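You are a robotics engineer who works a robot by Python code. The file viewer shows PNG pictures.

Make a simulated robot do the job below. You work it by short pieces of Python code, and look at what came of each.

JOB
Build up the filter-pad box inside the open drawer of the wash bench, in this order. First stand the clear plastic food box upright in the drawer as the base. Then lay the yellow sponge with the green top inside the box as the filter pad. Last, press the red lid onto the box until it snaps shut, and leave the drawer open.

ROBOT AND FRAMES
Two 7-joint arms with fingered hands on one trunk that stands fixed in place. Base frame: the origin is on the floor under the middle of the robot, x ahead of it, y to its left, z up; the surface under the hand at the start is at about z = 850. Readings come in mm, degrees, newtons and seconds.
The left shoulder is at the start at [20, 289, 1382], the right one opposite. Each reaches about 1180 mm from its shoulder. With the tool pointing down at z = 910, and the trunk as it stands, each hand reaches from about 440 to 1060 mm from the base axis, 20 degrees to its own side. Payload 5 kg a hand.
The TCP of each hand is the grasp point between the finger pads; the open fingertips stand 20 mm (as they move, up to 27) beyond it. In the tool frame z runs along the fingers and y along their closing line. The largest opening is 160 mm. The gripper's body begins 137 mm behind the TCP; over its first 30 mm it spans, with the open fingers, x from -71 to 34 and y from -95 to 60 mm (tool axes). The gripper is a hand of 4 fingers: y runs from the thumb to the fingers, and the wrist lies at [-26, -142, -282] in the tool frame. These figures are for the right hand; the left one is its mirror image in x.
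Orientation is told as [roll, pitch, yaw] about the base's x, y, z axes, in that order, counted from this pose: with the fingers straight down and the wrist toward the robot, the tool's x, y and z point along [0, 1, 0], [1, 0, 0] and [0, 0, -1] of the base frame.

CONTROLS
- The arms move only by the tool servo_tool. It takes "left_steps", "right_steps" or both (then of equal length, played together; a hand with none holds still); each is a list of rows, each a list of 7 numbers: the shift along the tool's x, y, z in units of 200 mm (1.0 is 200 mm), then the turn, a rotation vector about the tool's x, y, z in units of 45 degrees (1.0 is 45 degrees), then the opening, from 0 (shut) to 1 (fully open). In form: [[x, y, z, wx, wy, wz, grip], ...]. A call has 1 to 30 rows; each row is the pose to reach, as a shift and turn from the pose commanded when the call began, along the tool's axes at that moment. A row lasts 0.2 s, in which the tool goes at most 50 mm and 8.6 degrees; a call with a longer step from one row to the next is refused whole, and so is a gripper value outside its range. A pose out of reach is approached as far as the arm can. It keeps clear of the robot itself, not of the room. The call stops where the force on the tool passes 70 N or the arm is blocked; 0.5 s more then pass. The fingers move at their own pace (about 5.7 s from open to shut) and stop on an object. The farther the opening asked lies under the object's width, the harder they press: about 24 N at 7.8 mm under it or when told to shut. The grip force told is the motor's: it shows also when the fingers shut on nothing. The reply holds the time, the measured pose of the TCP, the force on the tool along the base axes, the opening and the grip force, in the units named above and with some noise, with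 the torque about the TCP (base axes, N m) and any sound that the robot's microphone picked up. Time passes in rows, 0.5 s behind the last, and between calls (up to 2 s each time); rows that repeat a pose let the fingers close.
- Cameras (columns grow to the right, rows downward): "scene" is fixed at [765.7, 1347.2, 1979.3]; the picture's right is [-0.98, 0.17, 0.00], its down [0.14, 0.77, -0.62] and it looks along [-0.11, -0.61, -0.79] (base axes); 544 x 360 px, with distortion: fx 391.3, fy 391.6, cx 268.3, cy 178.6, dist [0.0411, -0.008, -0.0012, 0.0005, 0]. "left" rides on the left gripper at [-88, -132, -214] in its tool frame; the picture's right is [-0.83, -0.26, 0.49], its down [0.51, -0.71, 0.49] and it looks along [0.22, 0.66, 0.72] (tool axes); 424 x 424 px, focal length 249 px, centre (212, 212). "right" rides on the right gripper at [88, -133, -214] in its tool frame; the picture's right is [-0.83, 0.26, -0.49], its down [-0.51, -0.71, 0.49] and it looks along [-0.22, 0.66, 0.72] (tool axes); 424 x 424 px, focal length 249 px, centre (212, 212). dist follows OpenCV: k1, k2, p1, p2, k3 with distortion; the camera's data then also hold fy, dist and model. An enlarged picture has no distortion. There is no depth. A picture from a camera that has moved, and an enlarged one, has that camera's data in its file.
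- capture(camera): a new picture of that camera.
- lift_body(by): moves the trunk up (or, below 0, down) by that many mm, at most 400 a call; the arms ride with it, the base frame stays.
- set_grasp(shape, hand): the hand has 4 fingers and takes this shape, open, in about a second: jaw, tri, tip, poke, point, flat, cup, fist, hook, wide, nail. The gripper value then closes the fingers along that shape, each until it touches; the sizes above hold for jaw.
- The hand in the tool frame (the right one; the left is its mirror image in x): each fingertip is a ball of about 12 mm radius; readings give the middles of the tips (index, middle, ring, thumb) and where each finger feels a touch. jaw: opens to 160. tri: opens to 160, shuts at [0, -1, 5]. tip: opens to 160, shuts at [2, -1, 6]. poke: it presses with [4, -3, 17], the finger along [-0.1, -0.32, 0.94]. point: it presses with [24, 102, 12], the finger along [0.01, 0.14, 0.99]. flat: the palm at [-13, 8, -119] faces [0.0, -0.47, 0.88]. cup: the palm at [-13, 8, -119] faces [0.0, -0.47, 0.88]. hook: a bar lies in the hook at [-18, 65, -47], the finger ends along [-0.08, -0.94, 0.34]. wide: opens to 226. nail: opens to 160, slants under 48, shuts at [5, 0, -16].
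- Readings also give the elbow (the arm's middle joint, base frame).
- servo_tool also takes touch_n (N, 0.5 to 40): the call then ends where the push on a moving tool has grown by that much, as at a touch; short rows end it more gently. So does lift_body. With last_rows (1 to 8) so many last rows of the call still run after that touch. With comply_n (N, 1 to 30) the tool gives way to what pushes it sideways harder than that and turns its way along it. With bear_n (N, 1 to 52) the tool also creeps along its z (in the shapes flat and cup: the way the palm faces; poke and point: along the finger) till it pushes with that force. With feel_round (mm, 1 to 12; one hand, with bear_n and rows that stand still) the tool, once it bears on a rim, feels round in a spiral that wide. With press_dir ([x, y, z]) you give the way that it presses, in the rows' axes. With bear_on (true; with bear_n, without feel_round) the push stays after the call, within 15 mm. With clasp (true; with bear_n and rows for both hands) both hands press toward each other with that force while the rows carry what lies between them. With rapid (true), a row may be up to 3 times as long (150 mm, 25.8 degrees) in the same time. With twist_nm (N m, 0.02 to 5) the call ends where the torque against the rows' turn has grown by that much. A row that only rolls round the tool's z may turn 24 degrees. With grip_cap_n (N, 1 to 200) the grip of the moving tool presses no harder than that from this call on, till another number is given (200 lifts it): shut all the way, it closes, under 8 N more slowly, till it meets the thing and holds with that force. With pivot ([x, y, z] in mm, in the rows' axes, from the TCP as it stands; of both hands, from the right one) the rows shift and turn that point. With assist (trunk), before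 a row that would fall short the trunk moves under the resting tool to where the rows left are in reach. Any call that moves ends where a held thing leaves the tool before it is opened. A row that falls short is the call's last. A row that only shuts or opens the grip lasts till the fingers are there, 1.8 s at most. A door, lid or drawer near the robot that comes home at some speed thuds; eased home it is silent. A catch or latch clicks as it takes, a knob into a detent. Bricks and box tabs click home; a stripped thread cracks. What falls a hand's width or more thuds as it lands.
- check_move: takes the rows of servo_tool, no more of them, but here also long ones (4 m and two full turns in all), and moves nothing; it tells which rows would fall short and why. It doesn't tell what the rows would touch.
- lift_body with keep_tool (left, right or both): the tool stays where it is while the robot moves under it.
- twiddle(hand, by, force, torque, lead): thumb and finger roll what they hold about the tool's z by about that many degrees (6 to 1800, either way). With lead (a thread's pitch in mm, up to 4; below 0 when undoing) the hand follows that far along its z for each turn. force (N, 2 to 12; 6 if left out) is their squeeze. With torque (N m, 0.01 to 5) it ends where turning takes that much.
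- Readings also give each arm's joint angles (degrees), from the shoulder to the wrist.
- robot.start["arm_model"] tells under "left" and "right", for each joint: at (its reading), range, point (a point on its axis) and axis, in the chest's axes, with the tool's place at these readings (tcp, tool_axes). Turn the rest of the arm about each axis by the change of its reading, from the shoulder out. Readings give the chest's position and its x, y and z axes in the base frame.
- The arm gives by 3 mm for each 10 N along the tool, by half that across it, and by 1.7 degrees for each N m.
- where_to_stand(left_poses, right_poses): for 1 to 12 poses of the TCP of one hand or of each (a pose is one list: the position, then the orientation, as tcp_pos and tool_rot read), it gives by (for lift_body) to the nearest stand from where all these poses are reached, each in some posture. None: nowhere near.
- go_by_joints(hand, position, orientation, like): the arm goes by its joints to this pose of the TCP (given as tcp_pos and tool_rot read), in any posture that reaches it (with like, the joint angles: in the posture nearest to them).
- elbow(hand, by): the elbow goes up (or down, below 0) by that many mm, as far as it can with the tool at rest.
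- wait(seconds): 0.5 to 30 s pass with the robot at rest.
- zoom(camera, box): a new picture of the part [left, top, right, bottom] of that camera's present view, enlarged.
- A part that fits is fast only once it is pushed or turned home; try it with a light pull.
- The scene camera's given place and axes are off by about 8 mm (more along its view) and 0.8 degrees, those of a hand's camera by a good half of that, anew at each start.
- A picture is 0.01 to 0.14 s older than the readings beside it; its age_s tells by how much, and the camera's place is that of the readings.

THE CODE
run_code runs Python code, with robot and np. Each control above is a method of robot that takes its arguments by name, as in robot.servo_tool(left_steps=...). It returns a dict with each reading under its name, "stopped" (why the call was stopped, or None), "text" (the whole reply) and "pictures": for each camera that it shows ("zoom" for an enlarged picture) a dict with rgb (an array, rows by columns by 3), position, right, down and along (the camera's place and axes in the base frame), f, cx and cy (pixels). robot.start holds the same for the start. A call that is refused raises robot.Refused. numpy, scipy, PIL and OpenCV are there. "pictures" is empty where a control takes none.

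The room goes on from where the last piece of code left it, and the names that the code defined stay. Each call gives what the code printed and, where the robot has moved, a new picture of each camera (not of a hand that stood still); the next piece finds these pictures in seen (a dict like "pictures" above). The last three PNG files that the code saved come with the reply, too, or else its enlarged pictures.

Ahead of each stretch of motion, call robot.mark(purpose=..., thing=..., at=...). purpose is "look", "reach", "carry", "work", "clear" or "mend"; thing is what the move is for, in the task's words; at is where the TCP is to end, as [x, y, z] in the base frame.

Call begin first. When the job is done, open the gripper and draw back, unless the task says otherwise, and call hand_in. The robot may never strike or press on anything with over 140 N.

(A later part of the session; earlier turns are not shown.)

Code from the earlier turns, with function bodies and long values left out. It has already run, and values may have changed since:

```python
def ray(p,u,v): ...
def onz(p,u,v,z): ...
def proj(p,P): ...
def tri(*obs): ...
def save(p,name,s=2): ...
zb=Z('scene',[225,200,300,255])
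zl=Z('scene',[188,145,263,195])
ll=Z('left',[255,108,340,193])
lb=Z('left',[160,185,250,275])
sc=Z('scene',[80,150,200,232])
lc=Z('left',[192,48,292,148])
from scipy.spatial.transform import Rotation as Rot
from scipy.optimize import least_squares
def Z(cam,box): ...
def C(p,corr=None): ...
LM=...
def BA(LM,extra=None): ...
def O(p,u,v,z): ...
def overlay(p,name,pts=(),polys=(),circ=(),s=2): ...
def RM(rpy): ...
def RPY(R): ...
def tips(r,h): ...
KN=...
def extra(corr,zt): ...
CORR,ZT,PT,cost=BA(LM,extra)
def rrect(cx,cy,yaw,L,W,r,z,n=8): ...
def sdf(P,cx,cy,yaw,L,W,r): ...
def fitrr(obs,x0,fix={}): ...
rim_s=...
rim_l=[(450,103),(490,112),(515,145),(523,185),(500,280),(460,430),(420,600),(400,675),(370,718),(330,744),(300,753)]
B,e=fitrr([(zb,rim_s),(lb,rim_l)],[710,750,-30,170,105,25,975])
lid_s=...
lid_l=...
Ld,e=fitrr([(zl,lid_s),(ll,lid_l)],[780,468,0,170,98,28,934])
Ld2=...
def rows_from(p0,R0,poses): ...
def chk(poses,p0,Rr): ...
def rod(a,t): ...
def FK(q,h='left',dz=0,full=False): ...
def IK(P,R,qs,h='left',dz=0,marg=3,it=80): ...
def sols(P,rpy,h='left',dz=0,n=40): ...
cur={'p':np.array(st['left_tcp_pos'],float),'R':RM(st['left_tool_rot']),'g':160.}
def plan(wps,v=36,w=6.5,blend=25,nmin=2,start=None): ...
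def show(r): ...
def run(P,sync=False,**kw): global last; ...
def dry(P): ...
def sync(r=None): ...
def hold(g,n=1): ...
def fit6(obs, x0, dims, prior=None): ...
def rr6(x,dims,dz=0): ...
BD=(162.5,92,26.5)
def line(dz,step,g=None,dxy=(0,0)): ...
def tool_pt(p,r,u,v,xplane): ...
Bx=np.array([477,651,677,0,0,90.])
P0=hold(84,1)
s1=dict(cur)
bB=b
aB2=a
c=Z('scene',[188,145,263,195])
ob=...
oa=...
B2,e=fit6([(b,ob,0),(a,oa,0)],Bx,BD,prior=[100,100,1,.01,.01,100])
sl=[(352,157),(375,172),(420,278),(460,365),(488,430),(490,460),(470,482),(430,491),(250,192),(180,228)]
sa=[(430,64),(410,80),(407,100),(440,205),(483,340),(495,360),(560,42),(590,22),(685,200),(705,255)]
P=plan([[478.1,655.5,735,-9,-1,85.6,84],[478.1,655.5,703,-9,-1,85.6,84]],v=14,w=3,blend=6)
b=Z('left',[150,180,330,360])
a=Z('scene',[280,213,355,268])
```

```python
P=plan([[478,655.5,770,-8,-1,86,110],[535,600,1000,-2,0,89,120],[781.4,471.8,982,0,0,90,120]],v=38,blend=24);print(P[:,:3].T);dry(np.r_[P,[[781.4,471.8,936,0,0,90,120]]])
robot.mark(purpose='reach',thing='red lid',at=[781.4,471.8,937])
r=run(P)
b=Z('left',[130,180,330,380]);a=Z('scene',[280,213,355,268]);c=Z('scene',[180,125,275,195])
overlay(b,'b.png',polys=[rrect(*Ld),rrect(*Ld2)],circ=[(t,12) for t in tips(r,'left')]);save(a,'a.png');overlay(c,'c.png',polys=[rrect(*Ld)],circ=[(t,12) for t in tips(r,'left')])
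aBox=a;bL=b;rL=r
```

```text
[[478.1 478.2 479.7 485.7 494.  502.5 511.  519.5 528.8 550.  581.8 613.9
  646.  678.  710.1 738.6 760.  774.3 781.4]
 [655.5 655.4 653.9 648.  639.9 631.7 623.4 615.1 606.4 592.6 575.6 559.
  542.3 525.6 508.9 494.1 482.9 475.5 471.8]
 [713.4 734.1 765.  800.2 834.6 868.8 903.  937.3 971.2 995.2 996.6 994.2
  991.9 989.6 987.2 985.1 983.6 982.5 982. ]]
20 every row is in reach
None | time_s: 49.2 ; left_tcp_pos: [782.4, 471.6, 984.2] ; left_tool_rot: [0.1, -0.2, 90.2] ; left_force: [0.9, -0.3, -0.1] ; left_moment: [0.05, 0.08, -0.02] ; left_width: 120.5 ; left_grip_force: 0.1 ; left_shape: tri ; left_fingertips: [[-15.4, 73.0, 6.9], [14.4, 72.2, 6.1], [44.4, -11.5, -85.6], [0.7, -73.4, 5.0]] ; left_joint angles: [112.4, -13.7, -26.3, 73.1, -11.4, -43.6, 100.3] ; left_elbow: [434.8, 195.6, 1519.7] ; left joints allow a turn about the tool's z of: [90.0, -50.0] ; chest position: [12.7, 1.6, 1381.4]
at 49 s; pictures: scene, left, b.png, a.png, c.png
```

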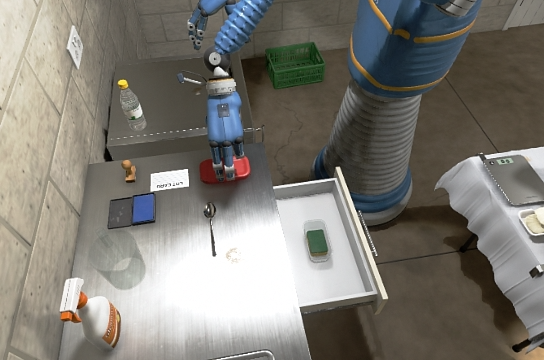

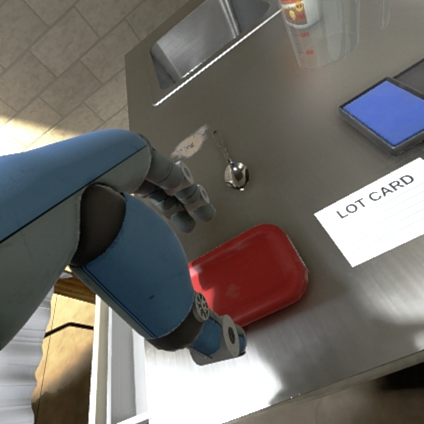

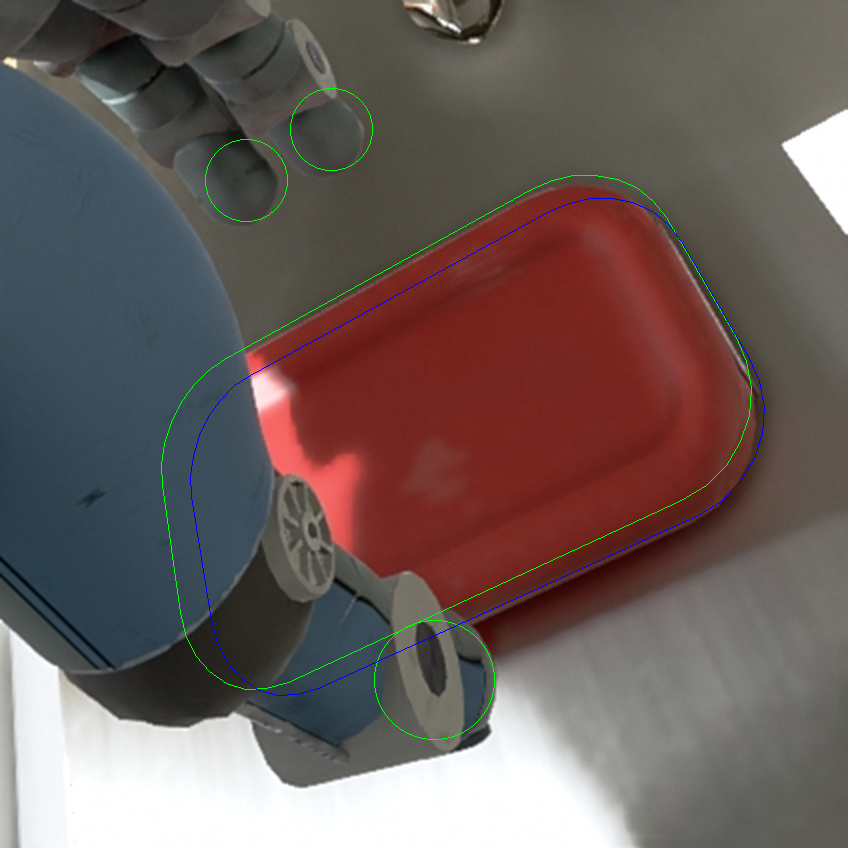

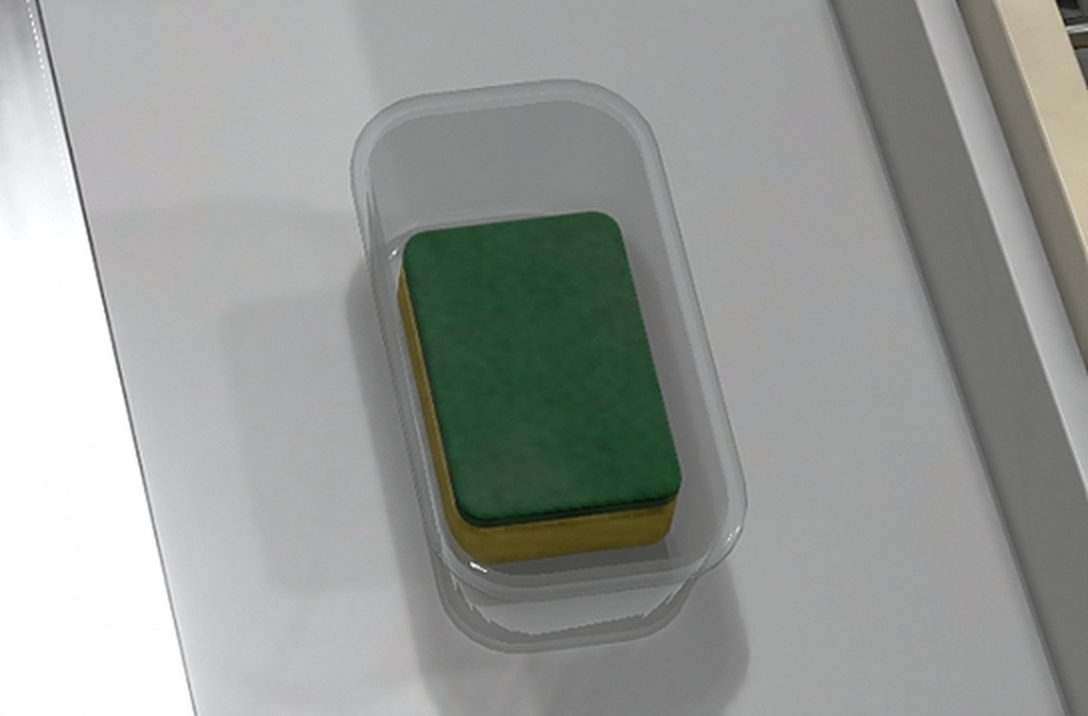

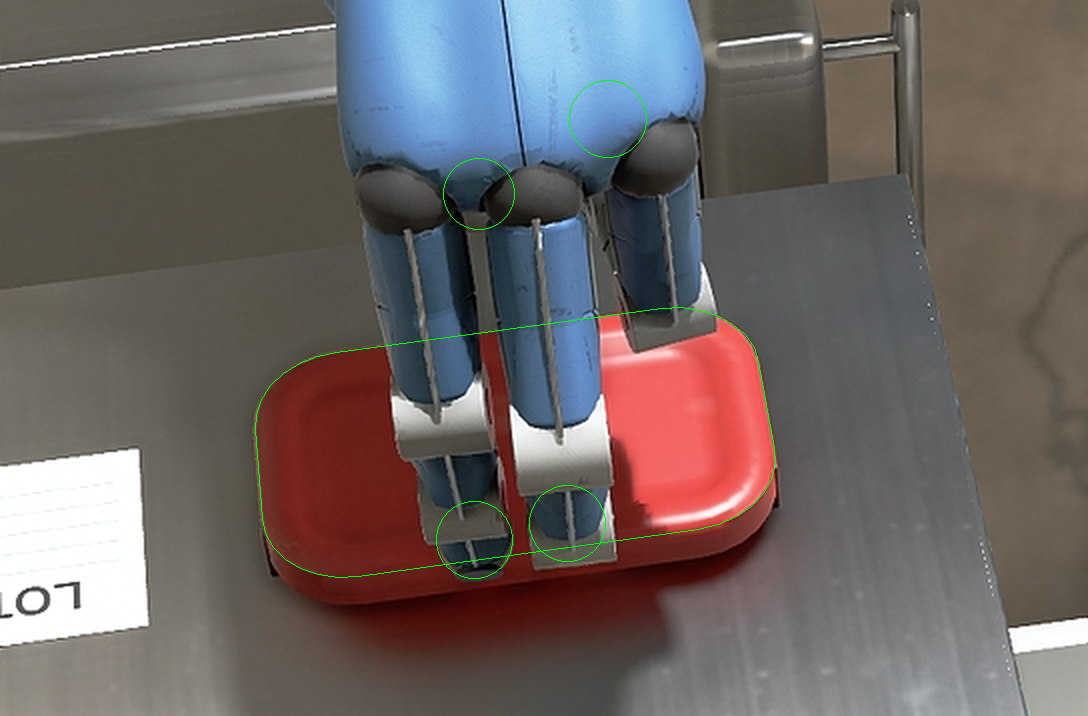

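```python
lc2=Z('left',[284,140,424,280]);lc3=Z('left',[324,50,424,150]);save(lc2,'a.png');save(lc3,'b.png');save(bL,'c.png')
```

```text
at 49 s; pictures: a.png, b.png, c.png
```

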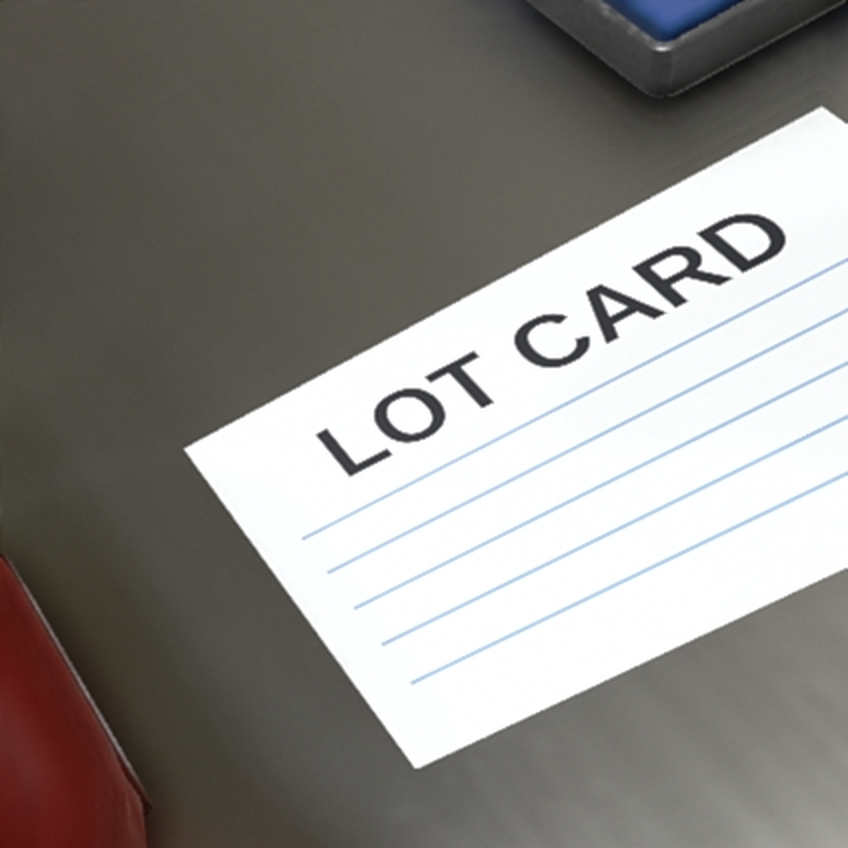

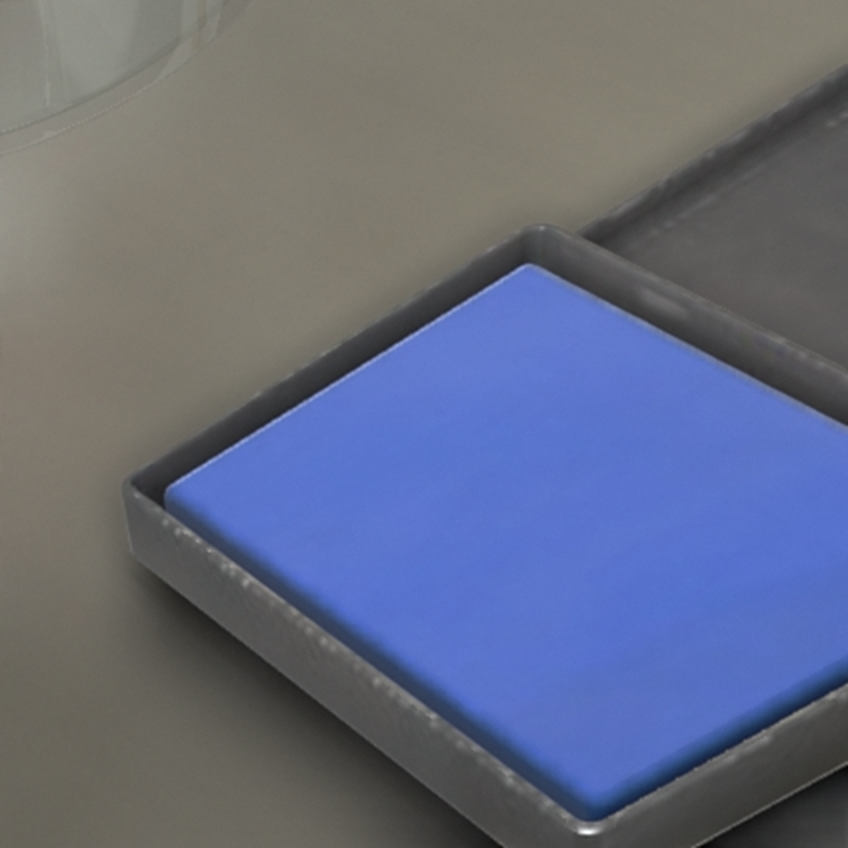

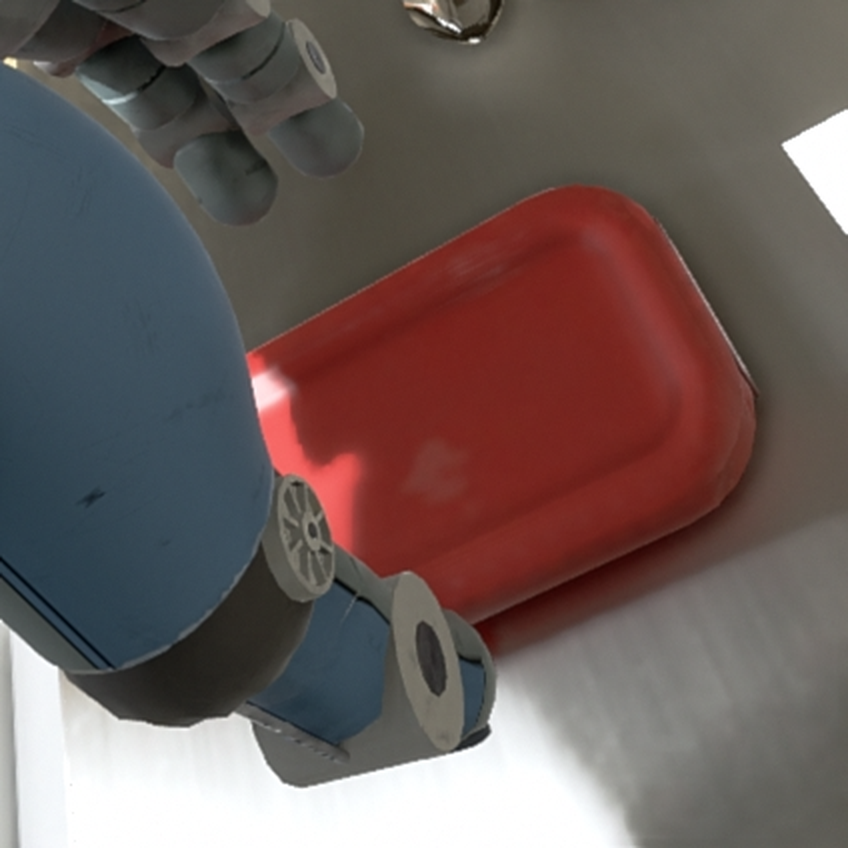

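```python
LM['c1'][0].append((lc2,416,769));LM['c2'][0].append((lc2,184,449));LM['c3'][0].append((lc2,822,106))
LM['i1']=([(sc,477,631),(lc,113,661),(lc3,529,263)],0)
LM['spot']=([(zl,522,290),(ll,440,355),(bL,437,472)],0)
TLL=tips(rL,'left')
KN+=[(bL,325,138,TLL[0],1.2),(bL,240,186,TLL[1],1.2)]
CORR0=dict(CORR)
CORR,ZT,PT,cost=BA(LM,extra)
print({k:[float(x) for x in v.round(2)] for k,v in CORR.items()},ZT,cost);print(PT)
lid_b=[(250,355),(400,270),(530,196),(575,184),(620,194),(655,222),(700,302),(735,365)]
Ld,e=fitrr([(zl,lid_s),(ll,lid_l),(bL,lid_b)],Ld);print('lid',Ld,e)
Ld2,e=fitrr([(zl,[(205,520),(250,550),(300,560),(550,527),(790,494),(850,472),(890,432)]),(ll,[(330,700),(380,730),(440,732),(480,720),(720,580),(750,540),(760,495)]),(bL,[(757,420),(745,470),(715,507),(600,568),(480,623)])],Ld,{'r':Ld[5]});print('skirt bottom',Ld2,e)
print('box on bench',fitrr([(zb,rim_s),(lb,rim_l)],B))
box_s=[(410,98),(490,88),(560,79),(600,85),(635,108),(655,145),(700,315),(744,485),(746,520),(730,555),(695,576),(610,589),(530,600),(480,592),(445,560),(430,520),(390,350),(352,185),(353,150),(372,118)]
B3,e=fitrr([(aBox,box_s)],[476,657,88,163,92,27,681],{'z':681});print('box',B3,e)
print(fitrr([(aB2,oa),(bB,ob)],B3))
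```

```text
{'scene': [-5.23, 0.35, 14.63, -0.12, -0.54, -0.1], 'left': [2.42, -2.56, -0.18, -0.19, -0.21, -0.44], 'right': [-1.5, 0.02, -5.52, -0.07, -0.03, -0.32]} 912.133950009138 14.850407995991832
{'c1': array([907.4, 432.4, 912.2]), 'c2': array([907.4, 508.7, 912.1]), 'c3': array([1035. ,  509.1,  912.3]), 'c4': array([1034.8,  432.6,  912.2]), 'bb': array([1249.5,  351.2,  911.9]), 'bf': array([629. , 350.2, 912. ]), 'st': array([1099. ,  431.3,  986.1]), 'ink': array([1121.5,  563. ,  915. ]), 'tab1': array([695.7, 494.5, 912. ]), 'tab2': array([695.7, 494.3, 933.4]), 'cap': array([1100.3,  121.5, 1068.7]), 'stain1': array([853.9, -34.8, 853.6]), 'stain2': array([831.9, -83.4, 854.6]), 'h1': array([1241. ,   43.2, 1132.8]), 'h2': array([1240.7,   24.1, 1133.4]), 'h3': array([1240.8,  -23. , 1133.6]), 'h4': array([1240.7,  -42. , 1133.9]), 'i1': array([1083.3,  630.7,  925. ]), 'spot': array([781.9, 456.5, 934.1])}
lid [780.5 469.9   0.3 170.2  97.3  29.2 936.2] 0.49
skirt bottom [780.7 469.7   0.  169.5  97.3  29.2 920.4] 0.3
box on bench (array([697.2, 748.3, -31.2, 163.3,  92.5,  27.1, 968.2]), 0.57)
box [476.1 654.   88.2 163.6  89.6  24.6 681. ] 0.28
(array([477.1, 655.7,  88.8, 164.2,  91.7,  26.1, 683. ]), 0.4)
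at 49 s; pictures: none, as the robot has not moved
```

```python
P=plan([[780.2,470,935,0,0,90,112]],v=14)
r=run(P)
if not r['stopped'] and abs(r['left_tcp_pos'][2]-935)<2:
    r=run(hold(80,2),grip_cap_n=14)
b=Z('left',[130,160,330,360]);c=Z('scene',[188,145,263,195])
overlay(b,'b.png',polys=[rrect(*Ld),rrect(*Ld2)],circ=[(t,12) for t in tips(r,'left')]);overlay(c,'c.png',polys=[rrect(*Ld)],circ=[(t,12) for t in tips(r,'left')])
```

```text
None | time_s: 51.1 ; left_tcp_pos: [781.7, 469.3, 936.1] ; left_tool_rot: [-0.1, 0.0, 90.1] ; left_force: [-0.1, -0.5, -0.2] ; left_moment: [0.01, 0.01, 0.01] ; left_width: 113.5 ; left_grip_force: 0.0 ; left_shape: tri ; left_fingertips: [[-15.3, 67.4, 6.0], [14.7, 67.7, 7.0], [46.1, -11.0, -86.9], [0.2, -69.8, 5.3]] ; left_joint angles: [107.7, -13.8, -27.0, 71.1, -11.0, -41.5, 102.4] ; left_elbow: [449.7, 199.3, 1485.7] ; left joints allow a turn about the tool's z of: [180.0, -40.0] ; chest position: [12.4, 1.5, 1381.5]
None | time_s: 52.7 ; left_tcp_pos: [781.7, 469.4, 936.2] ; left_tool_rot: [-0.2, 0.0, 90.1] ; left_force: [0.0, -0.2, 0.3] ; left_mean force: [-0.02, -0.03, -0.08] ; left_moment: [-0.03, -0.02, 0.0] ; left_width: 91.4 ; left_grip_force: 14.1 ; left_shape: tri ; left_fingertips: [[-14.8, 57.4, 6.4], [15.1, 56.9, 6.3], [45.2, -9.2, -100.9], [0.3, -60.8, 5.3]] ; left_touch: [[-15.1, 47.5, 6.1], [14.5, 48.0, 5.9], -, [0.4, -49.7, 5.3]] ; left_joint angles: [107.8, -13.8, -27.0, 71.1, -11.0, -41.5, 102.4] ; left_elbow: [446.7, 197.3, 1487.7] ; left joints allow a turn about the tool's z of: [180.0, -40.0] ; chest position: [12.4, 1.5, 1381.5]
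at 53 s; pictures: scene, left, b.png, c.png
```

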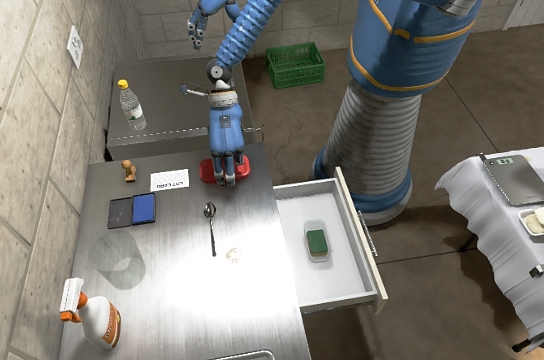

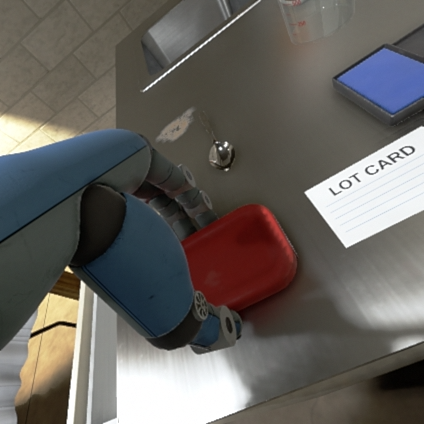

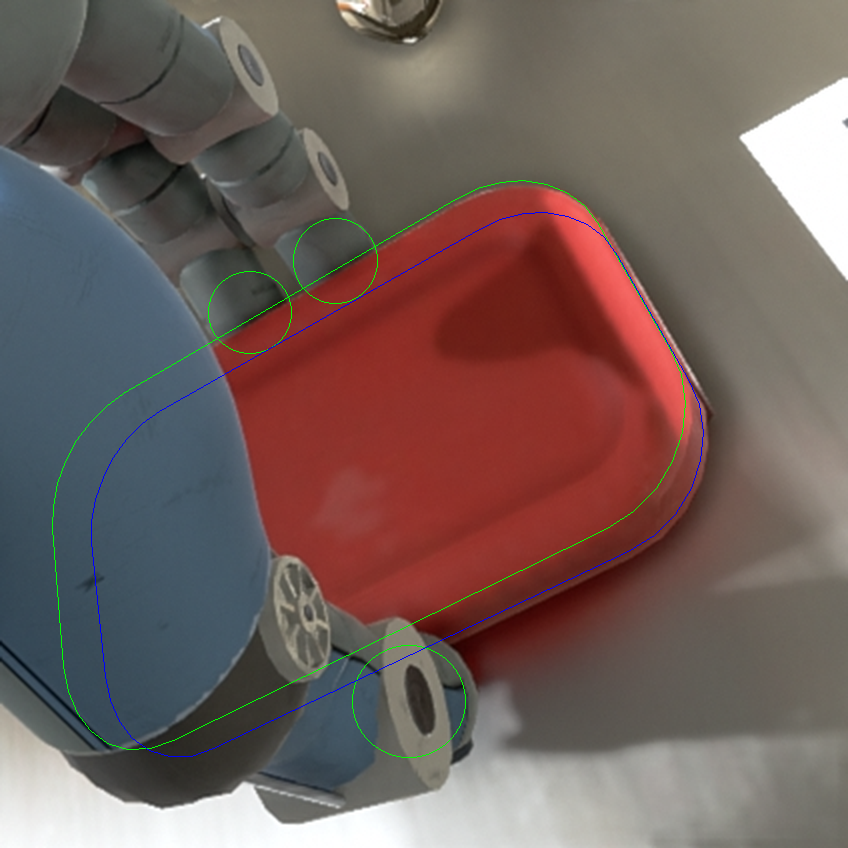

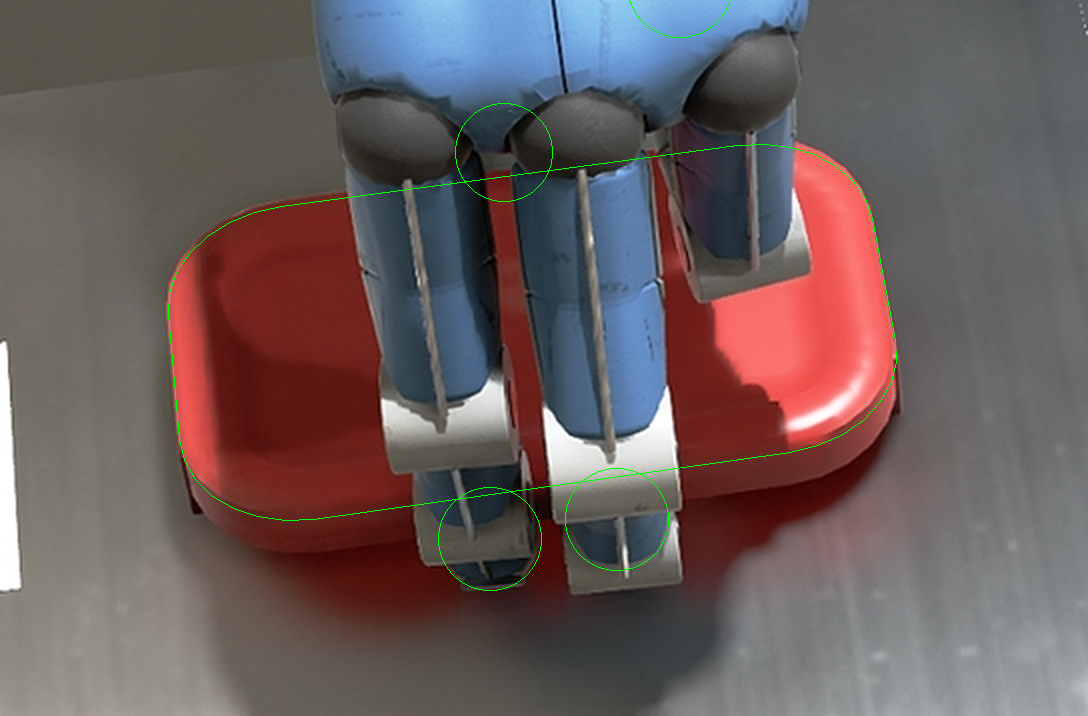

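```python
bG=b;rG=r
P=plan([[780.2,470,990,0,0,90,80],[482,625,985,0,0,25,80],[477.7,654.6,840,0,0,-1.6,80],[477.7,654.6,719,0,0,-1.6,80]],v=36,blend=22);print(P[:,[0,1,2,5]].T);dry(P)
robot.mark(purpose='carry',thing='red lid',at=[477.7,654.6,690])
r=run(P)
b=Z('left',[165,180,325,340]);a=Z('scene',[280,213,355,268])
save(b,'b.png');save(a,'a.png')
```

```text
[[780.1 779.  763.6 734.3 705.  675.8 646.5 617.2 588.  558.7 529.4 501.5
  484.3 480.6 479.6 478.5 477.9 477.7 477.7 477.7 477.7 477.7]
 [470.  470.6 478.7 493.9 509.1 524.3 539.5 554.7 569.9 585.1 600.3 615.2
  626.9 634.8 641.9 648.8 653.5 654.6 654.6 654.6 654.6 654.6]
 [945.1 965.2 987.3 989.2 988.7 988.2 987.8 987.3 986.8 986.3 985.8 983.7
  968.5 937.  902.4 867.8 832.8 797.5 766.1 742.6 726.9 719. ]
 [ 90.   89.7  86.4  80.   73.6  67.2  60.9  54.5  48.1  41.7  35.3  29.
   22.6  16.2   9.9   3.7  -0.6  -1.6  -1.6  -1.6  -1.6  -1.6]]
22 every row is in reach
None | time_s: 57.6 ; left_tcp_pos: [478.5, 655.1, 718.2] ; left_tool_rot: [0.0, 0.0, -0.8] ; left_force: [-0.1, 0.3, -0.2] ; left_moment: [-0.02, -0.02, 0.03] ; left_width: 92.1 ; left_grip_force: 13.9 ; left_shape: tri ; left_fingertips: [[-14.8, 57.4, 6.4], [15.1, 56.9, 6.3], [45.4, -7.2, -103.7], [0.3, -60.8, 5.3]] ; left_touch: [[-14.8, 46.8, 6.7], [15.2, 47.4, 6.7], -, [0.3, -49.7, 4.8]] ; left_joint angles: [86.4, 17.5, -37.6, 96.6, -42.7, 66.4, 35.7] ; left_elbow: [438.2, 442.9, 1327.0] ; left joints allow a turn about the tool's z of: [260.0, -240.0] ; chest position: [11.4, 5.5, 1380.6]
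at 58 s; pictures: scene, left, b.png, a.png
```

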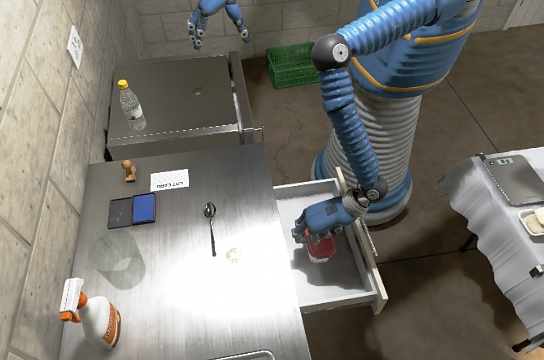

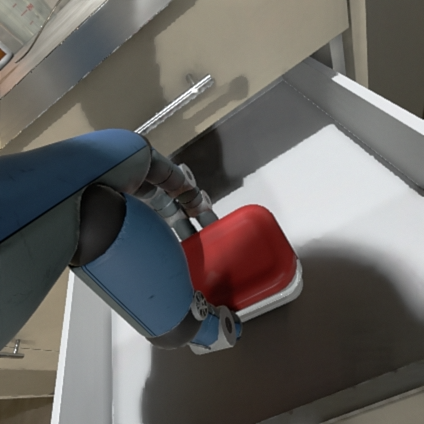

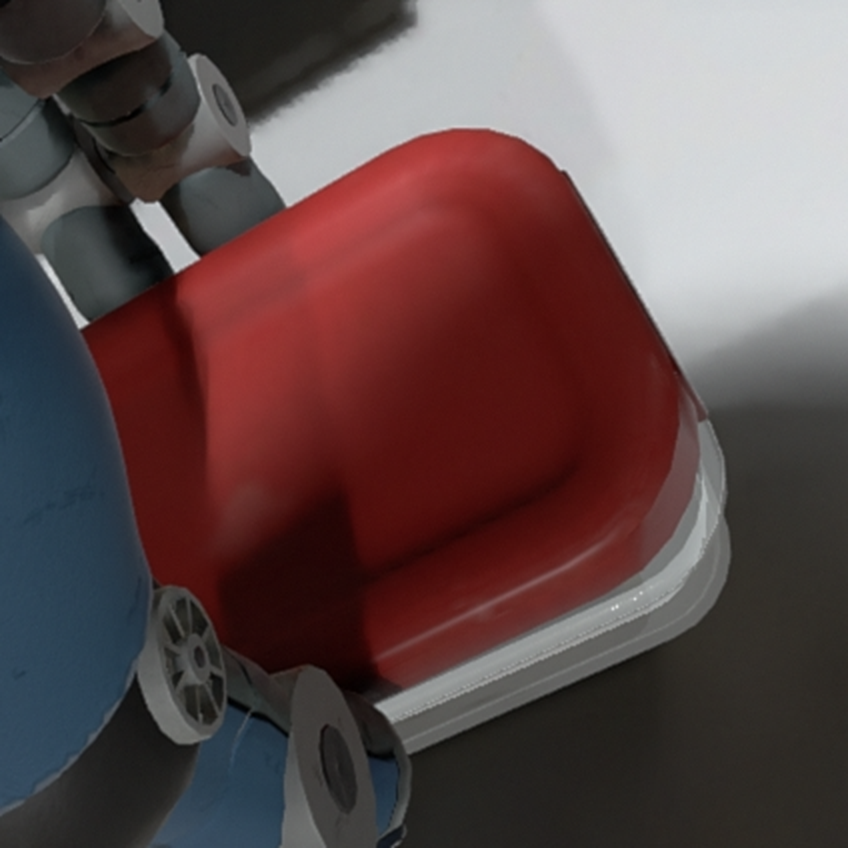

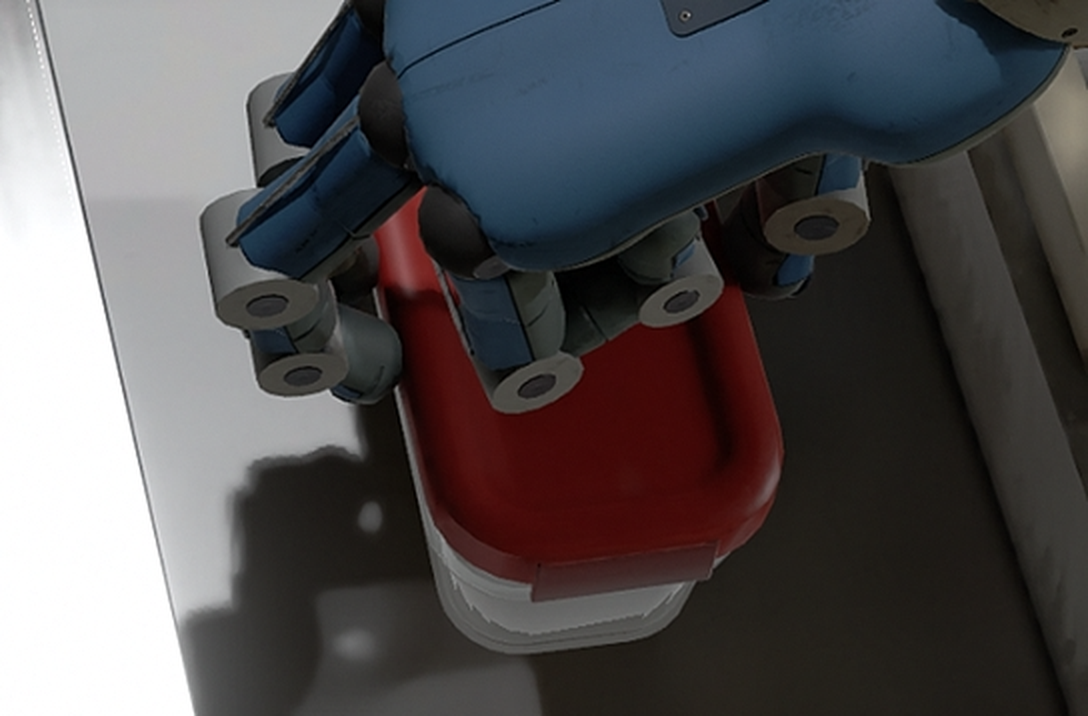

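```python
bH=b;aH=a;rH=r
def sil_res(x,obs,layers):
    R=Rot.from_euler('xyz',x[3:6],degrees=True).as_matrix();out=[]
    for p,uv in obs:
        q=C(p)
        for u,v in uv:
            o,d=ray(q,u/2,v/2);o=R.T@(o-x[:3]);d=R.T@d
            out.append(min(sdf(o+d*(dz-o[2])/d[2],0,0,0,*dm) for dz,dm in layers))
    return out
box_h=[(392,724),(500,676),(640,617),(690,575),(716,530),(725,480),(712,425)]
# box shape from all views
def rb(x):
    lay=[(0,x[8:11]),(-x[11],x[8:11])]
    return sil_res(np.r_[x[:3],0,0,x[3]],[(aBox,box_s),(bH,box_h)],lay)+sil_res(np.r_[x[4:7],0,0,x[7]],[(zb,rim_s),(lb,rim_l)],lay)+[(x[11]-4)/2]
s=least_squares(rb,[477,655,683,88.4,697,748,971,-31,163,91,26,4]);print('box',s.x,np.std(s.fun));BX=s.x
lid_h=[(82,329),(175,274),(286,209),(400,146),(460,128),(510,136),(555,166),(698,450),(685,515),(640,572),(520,634),(400,692)]
lid_a=[(744,295),(765,370),(782,440),(781,480),(770,515),(745,543),(402,395),(420,470),(436,528),(465,562),(505,581)]
lid_s2=[(170,300),(190,255),(250,213),(450,182),(740,145),(800,150),(850,180),(872,220),(893,350),(205,520),(250,550),(300,560),(550,527),(790,494),(850,472),(890,432),(176,400)]
lid_l2=[(90,345),(100,295),(150,245),(330,137),(400,122),(460,140),(600,275),(725,395),(752,450),(760,495),(750,540),(720,580),(330,700),(380,730),(440,732),(200,515),(105,385)]
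def LL(L,W,r_,h): return [(0,(L,W,r_)),(h,(L,W,r_)),(h+2,(L-3,W-3,r_-1.5)),(h+3,(L-8,W-8,r_-4))]
def rl(x):
    lay=LL(*x[10:14])
    return sil_res(x[:6],[(bH,lid_h),(aH,lid_a)],lay)+sil_res(np.r_[x[6:9],0,0,x[9]],[(zl,lid_s2),(ll,lid_l2),(bL,lid_b[:6]+[(757,420),(745,470),(715,507),(600,568),(480,623)])],lay)+[x[3]/1.5,x[4]/.7]
s=least_squares(rl,[477.5,655.5,702.5,0,0,89,780.5,470,920.5,0,170,97,29,14]);print('lid',s.x,np.std(s.fun));LX=s.x
print('tab end (scene)',O(aH,532,601,LX[2]-8.5),O(aH,711,578,LX[2]-8.5))
bx=np.r_[BX[:3],0,0,BX[3]]
for p,n in ((bH,'b.png'),(aH,'a.png')):
    overlay(p,n,polys=[rr6(bx,BX[8:11],-BX[11]),rr6(LX[:6],LX[10:13]),rr6(LX[:6],LX[10:13],LX[13])])
```

```text
box [475.8 653.3 681.8  88.5 697.3 748.5 970.4 -31.3 161.9  89.6  25.4   4.4] 0.45984152962831903
lid [476.1 656.9 702.9  -0.1   0.3  89.  780.7 469.8 920.7   0.3 169.9  97.4
  28.8  15.2] 0.42410208092720875
tab end (scene) [502.8 741.8 694.4] [453.1 743.4 694.4]
at 58 s; pictures: b.png, a.png
```

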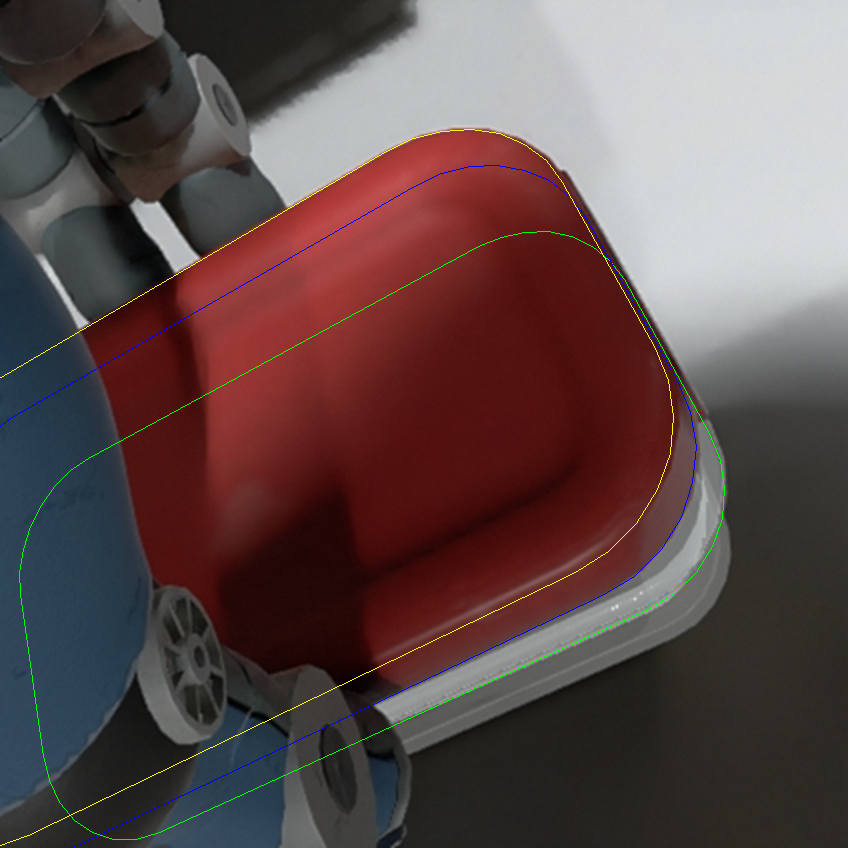

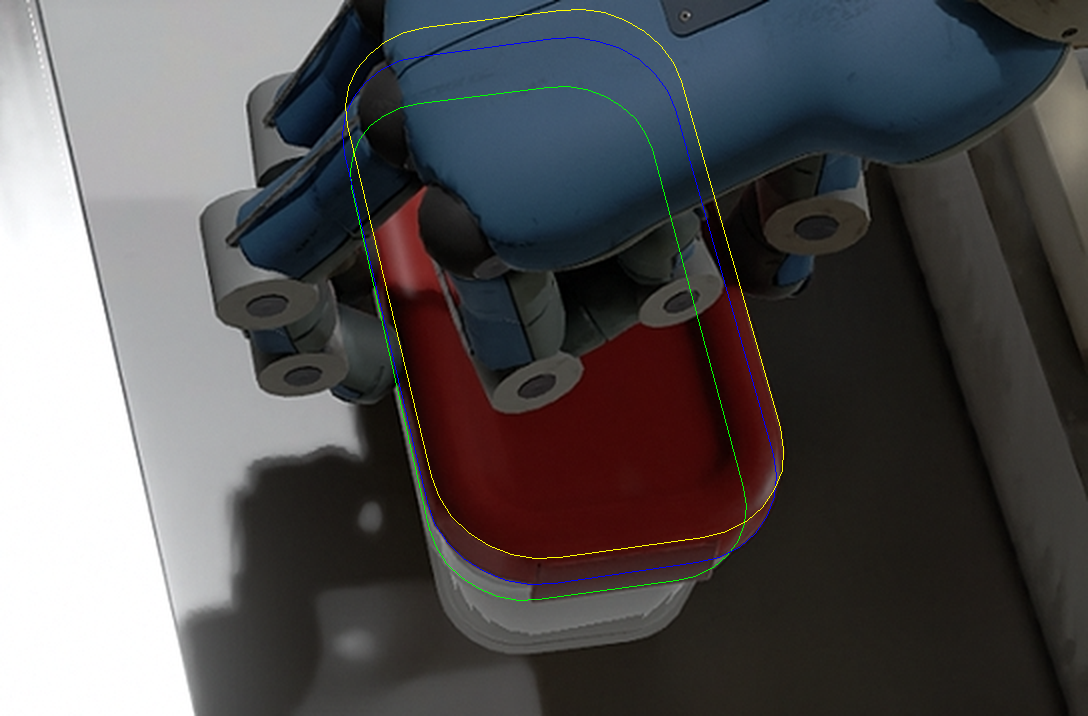

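```python
p=cur['p']+[-0.3,-3.5,0];yw=RPY(cur['R'])[2]-0.5
P=np.array([[p[0],p[1]+1.5,717,0,0,yw+.2,80],[p[0],p[1],714,0,0,yw,80]]+[[p[0],p[1],z,0,0,yw,80] for z in np.arange(711.5,682,-2)])
r=run(P,touch_n=4)
b=Z('left',[165,180,325,340]);a=Z('scene',[280,213,355,268])
zs_=r['left_tcp_pos'][2]-718.2+LX[2];lx=np.r_[BX[:2],zs_,0,0,BX[3]]
for pp,n in ((b,'b.png'),(a,'a.png')):
    overlay(pp,n,polys=[rr6(bx,BX[8:11],-BX[11]),rr6(lx,LX[10:13]),rr6(lx,LX[10:13],LX[13])])
```

```text
stopped in row 17 (left hand): the force on the tool changed by as much as was asked; the commanded pose now lies on the row's line, as far along as the tool got | time_s: 61.4 ; left_tcp_pos: [478.2, 653.2, 689.9] ; left_tool_rot: [-0.1, -0.1, -1.8] ; left_force: [0.8, -0.9, 2.4] ; left_moment: [0.0, 0.1, 0.0] ; left_width: 92.1 ; left_grip_force: 14.4 ; left_shape: tri ; left_fingertips: [[-14.8, 57.4, 6.4], [15.1, 56.9, 6.3], [45.4, -7.2, -103.7], [0.3, -60.8, 5.3]] ; left_touch: [[-15.6, 46.7, 5.2], [14.0, 47.7, 5.8], -, [-0.1, -50.1, 4.9]] ; left_joint angles: [82.9, 17.7, -36.0, 93.2, -41.4, 66.3, 35.5] ; left_elbow: [433.0, 442.8, 1305.5] ; left joints allow a turn about the tool's z of: [260.0, -230.0] ; chest position: [11.4, 5.2, 1380.7] ; stopped in row 17 (left hand): the force on the tool changed by as much as was asked; the commanded pose now lies on the row's line, as far along as the tool got
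at 61 s; pictures: scene, left, b.png, a.png
```

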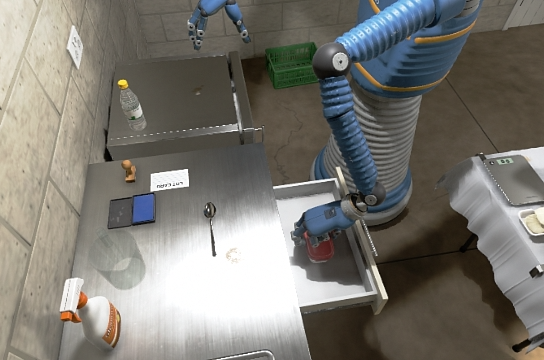

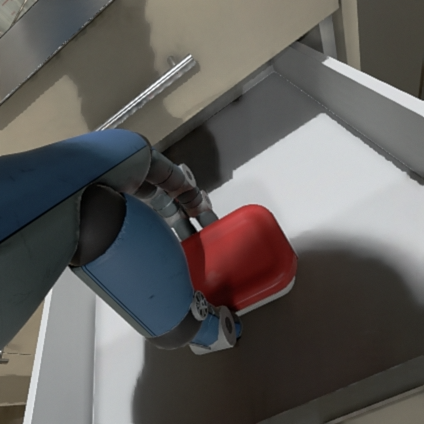

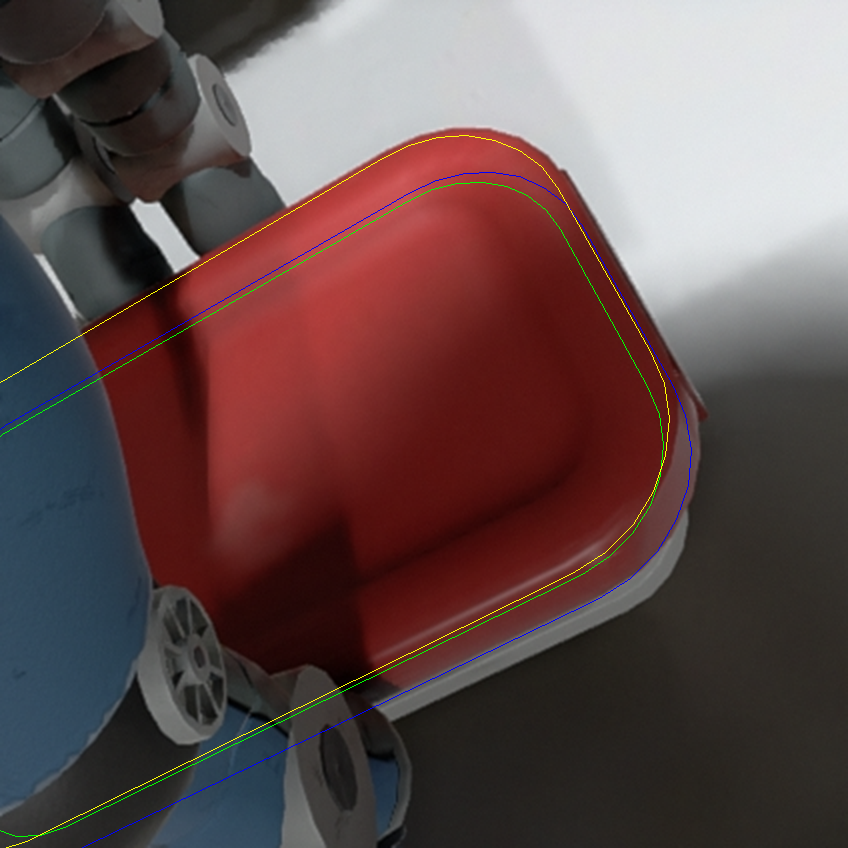

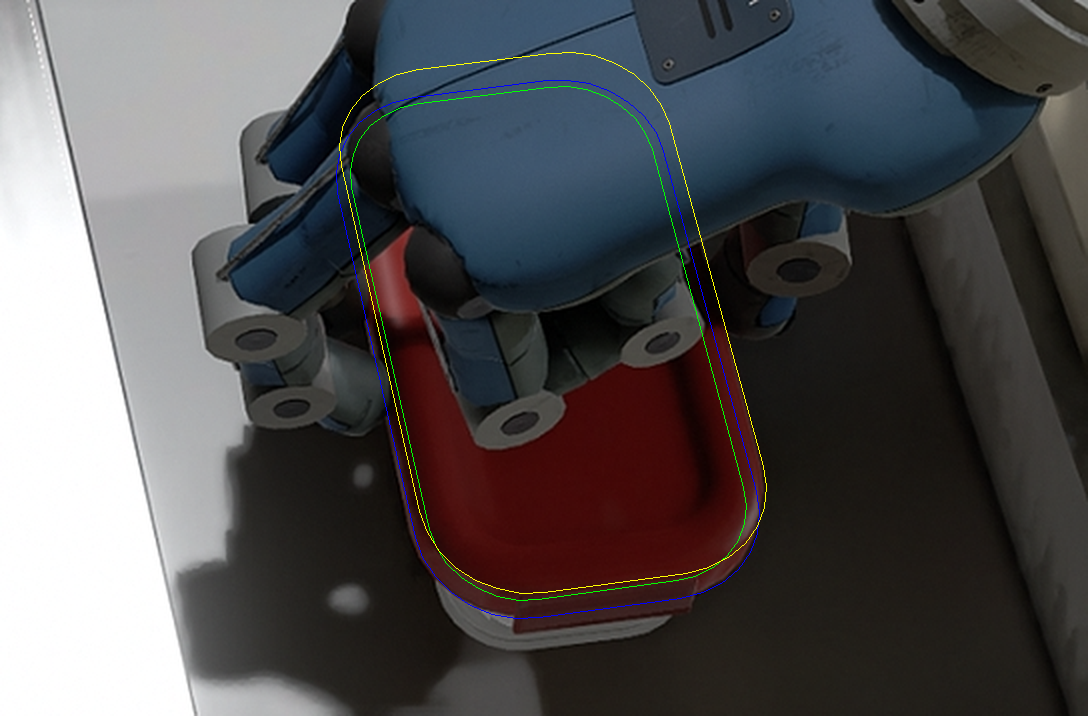

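```python
bT=b;aT=a;rT=r
robot.mark(purpose='work',thing='red lid',at=[478,653,684])
P=np.r_[hold(70,1),line(-10,1,g=70)]
r=run(P,grip_cap_n=24,touch_n=28)
b=Z('left',[165,180,325,340]);a=Z('scene',[280,213,355,268])
for pp,n in ((b,'b.png'),(a,'a.png')):
    overlay(pp,n,polys=[rr6(bx,BX[8:11],-BX[11]),rr6(lx,LX[10:13]),rr6(lx,LX[10:13],LX[13])])
```

```text
None | time_s: 63.8 ; left_tcp_pos: [479.1, 651.6, 687.1] ; left_tool_rot: [-0.1, -0.3, -1.8] ; left_force: [-2.4, -0.4, 18.3] ; left_moment: [-0.05, 0.12, -0.02] ; left_width: 89.8 ; left_grip_force: 23.9 ; left_shape: tri ; left_fingertips: [[-15.5, 55.6, 6.1], [15.1, 56.9, 6.3], [45.2, -7.2, -103.1], [-0.2, -61.0, 3.6]] ; left_touch: [[-14.8, 47.2, 6.0], [15.3, 47.6, 6.2], -, [0.0, -50.7, 3.9]] ; left_joint angles: [82.4, 17.9, -35.7, 92.6, -41.2, 66.3, 35.4] ; left_elbow: [430.2, 446.4, 1299.7] ; left joints allow a turn about the tool's z of: [260.0, -230.0] ; chest position: [9.2, 3.4, 1381.1] ; heard: snap
at 64 s; pictures: scene, b.png, a.png
```

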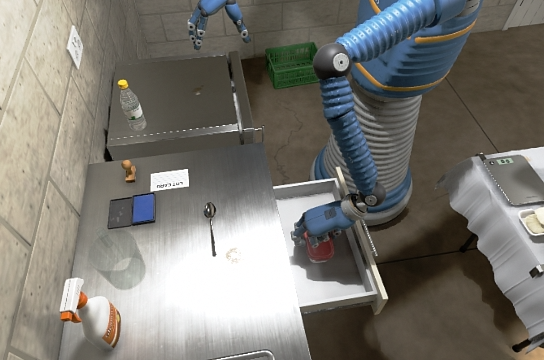

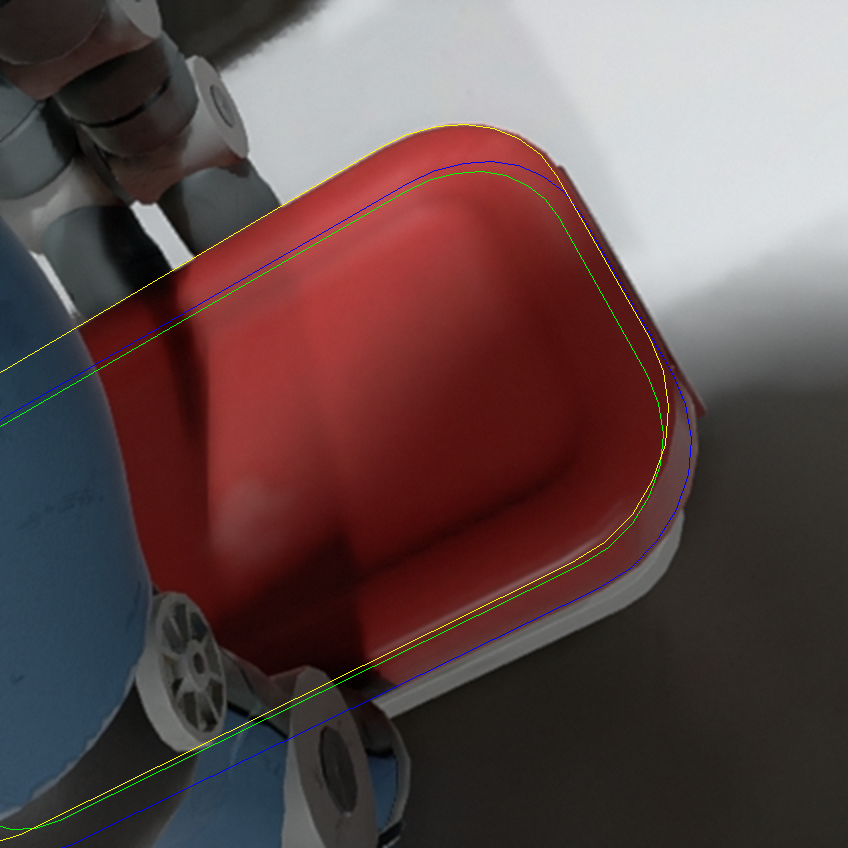

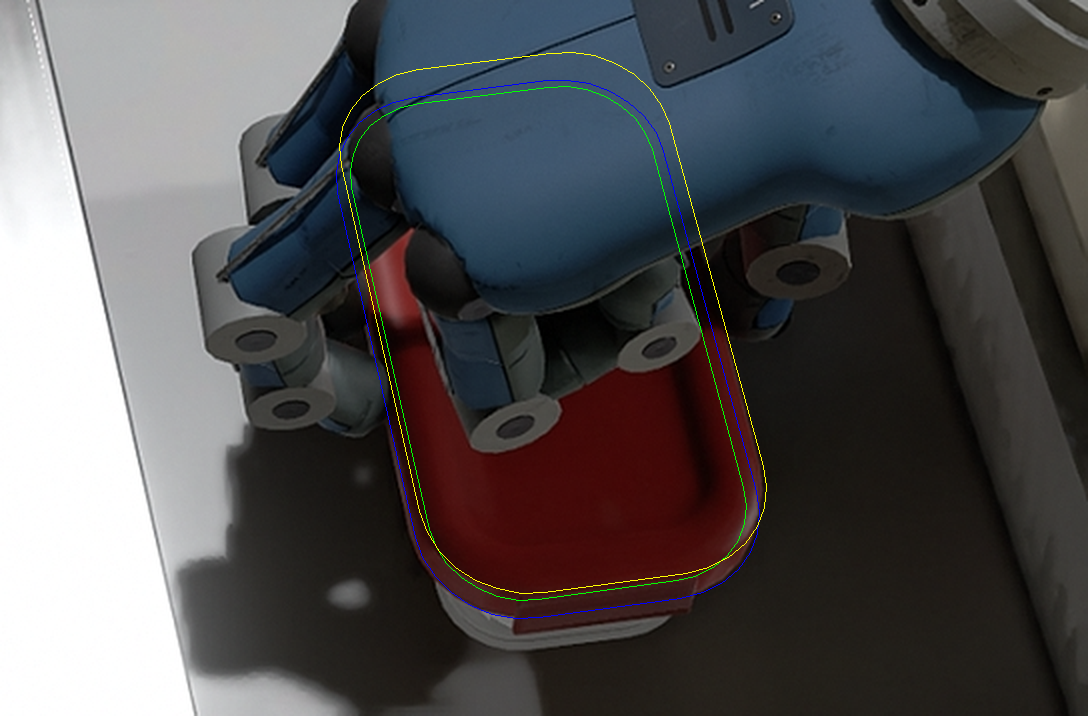

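```python
print(cur['p'])
o=RPY(cur['R']);p=cur['p'].copy()
P=np.array([np.r_[p[:2],z,o,70] for z in (p[2]-1.5,p[2]-3,p[2]-3.5,p[2]+2,p[2]+8,p[2]+13,p[2]+17,p[2]+19,p[2]+19,p[2]+19)])
r=run(P)
b=Z('left',[165,180,325,340]);a=Z('scene',[280,213,355,268])
for pp,n in ((b,'b.png'),(a,'a.png')):
    overlay(pp,n,polys=[rr6(lx,LX[10:13])])
```

```text
[478.2 653.2 679.9]
None | time_s: 66.3 ; left_tcp_pos: [478.6, 652.1, 698.0] ; left_tool_rot: [-0.1, -0.3, -1.8] ; left_force: [0.0, 1.0, -0.8] ; left_mean force: [0.44, 0.41, -1.24] ; left_moment: [0.0, 0.0, 0.01] ; left_width: 89.8 ; left_grip_force: 23.8 ; left_shape: tri ; left_fingertips: [[-15.5, 55.6, 6.1], [14.5, 56.3, 6.9], [45.2, -7.2, -103.1], [-0.2, -61.0, 3.6]] ; left_touch: [[-15.3, 46.9, 5.9], [14.8, 46.6, 6.1], -, [-0.4, -51.5, 3.8]] ; left_joint angles: [84.0, 17.7, -36.3, 94.5, -41.8, 66.7, 35.0] ; left_elbow: [437.2, 443.1, 1309.9] ; left joints allow a turn about the tool's z of: [260.0, -230.0] ; chest position: [10.1, 5.3, 1380.8]
at 66 s; pictures: scene, left, b.png, a.png
```

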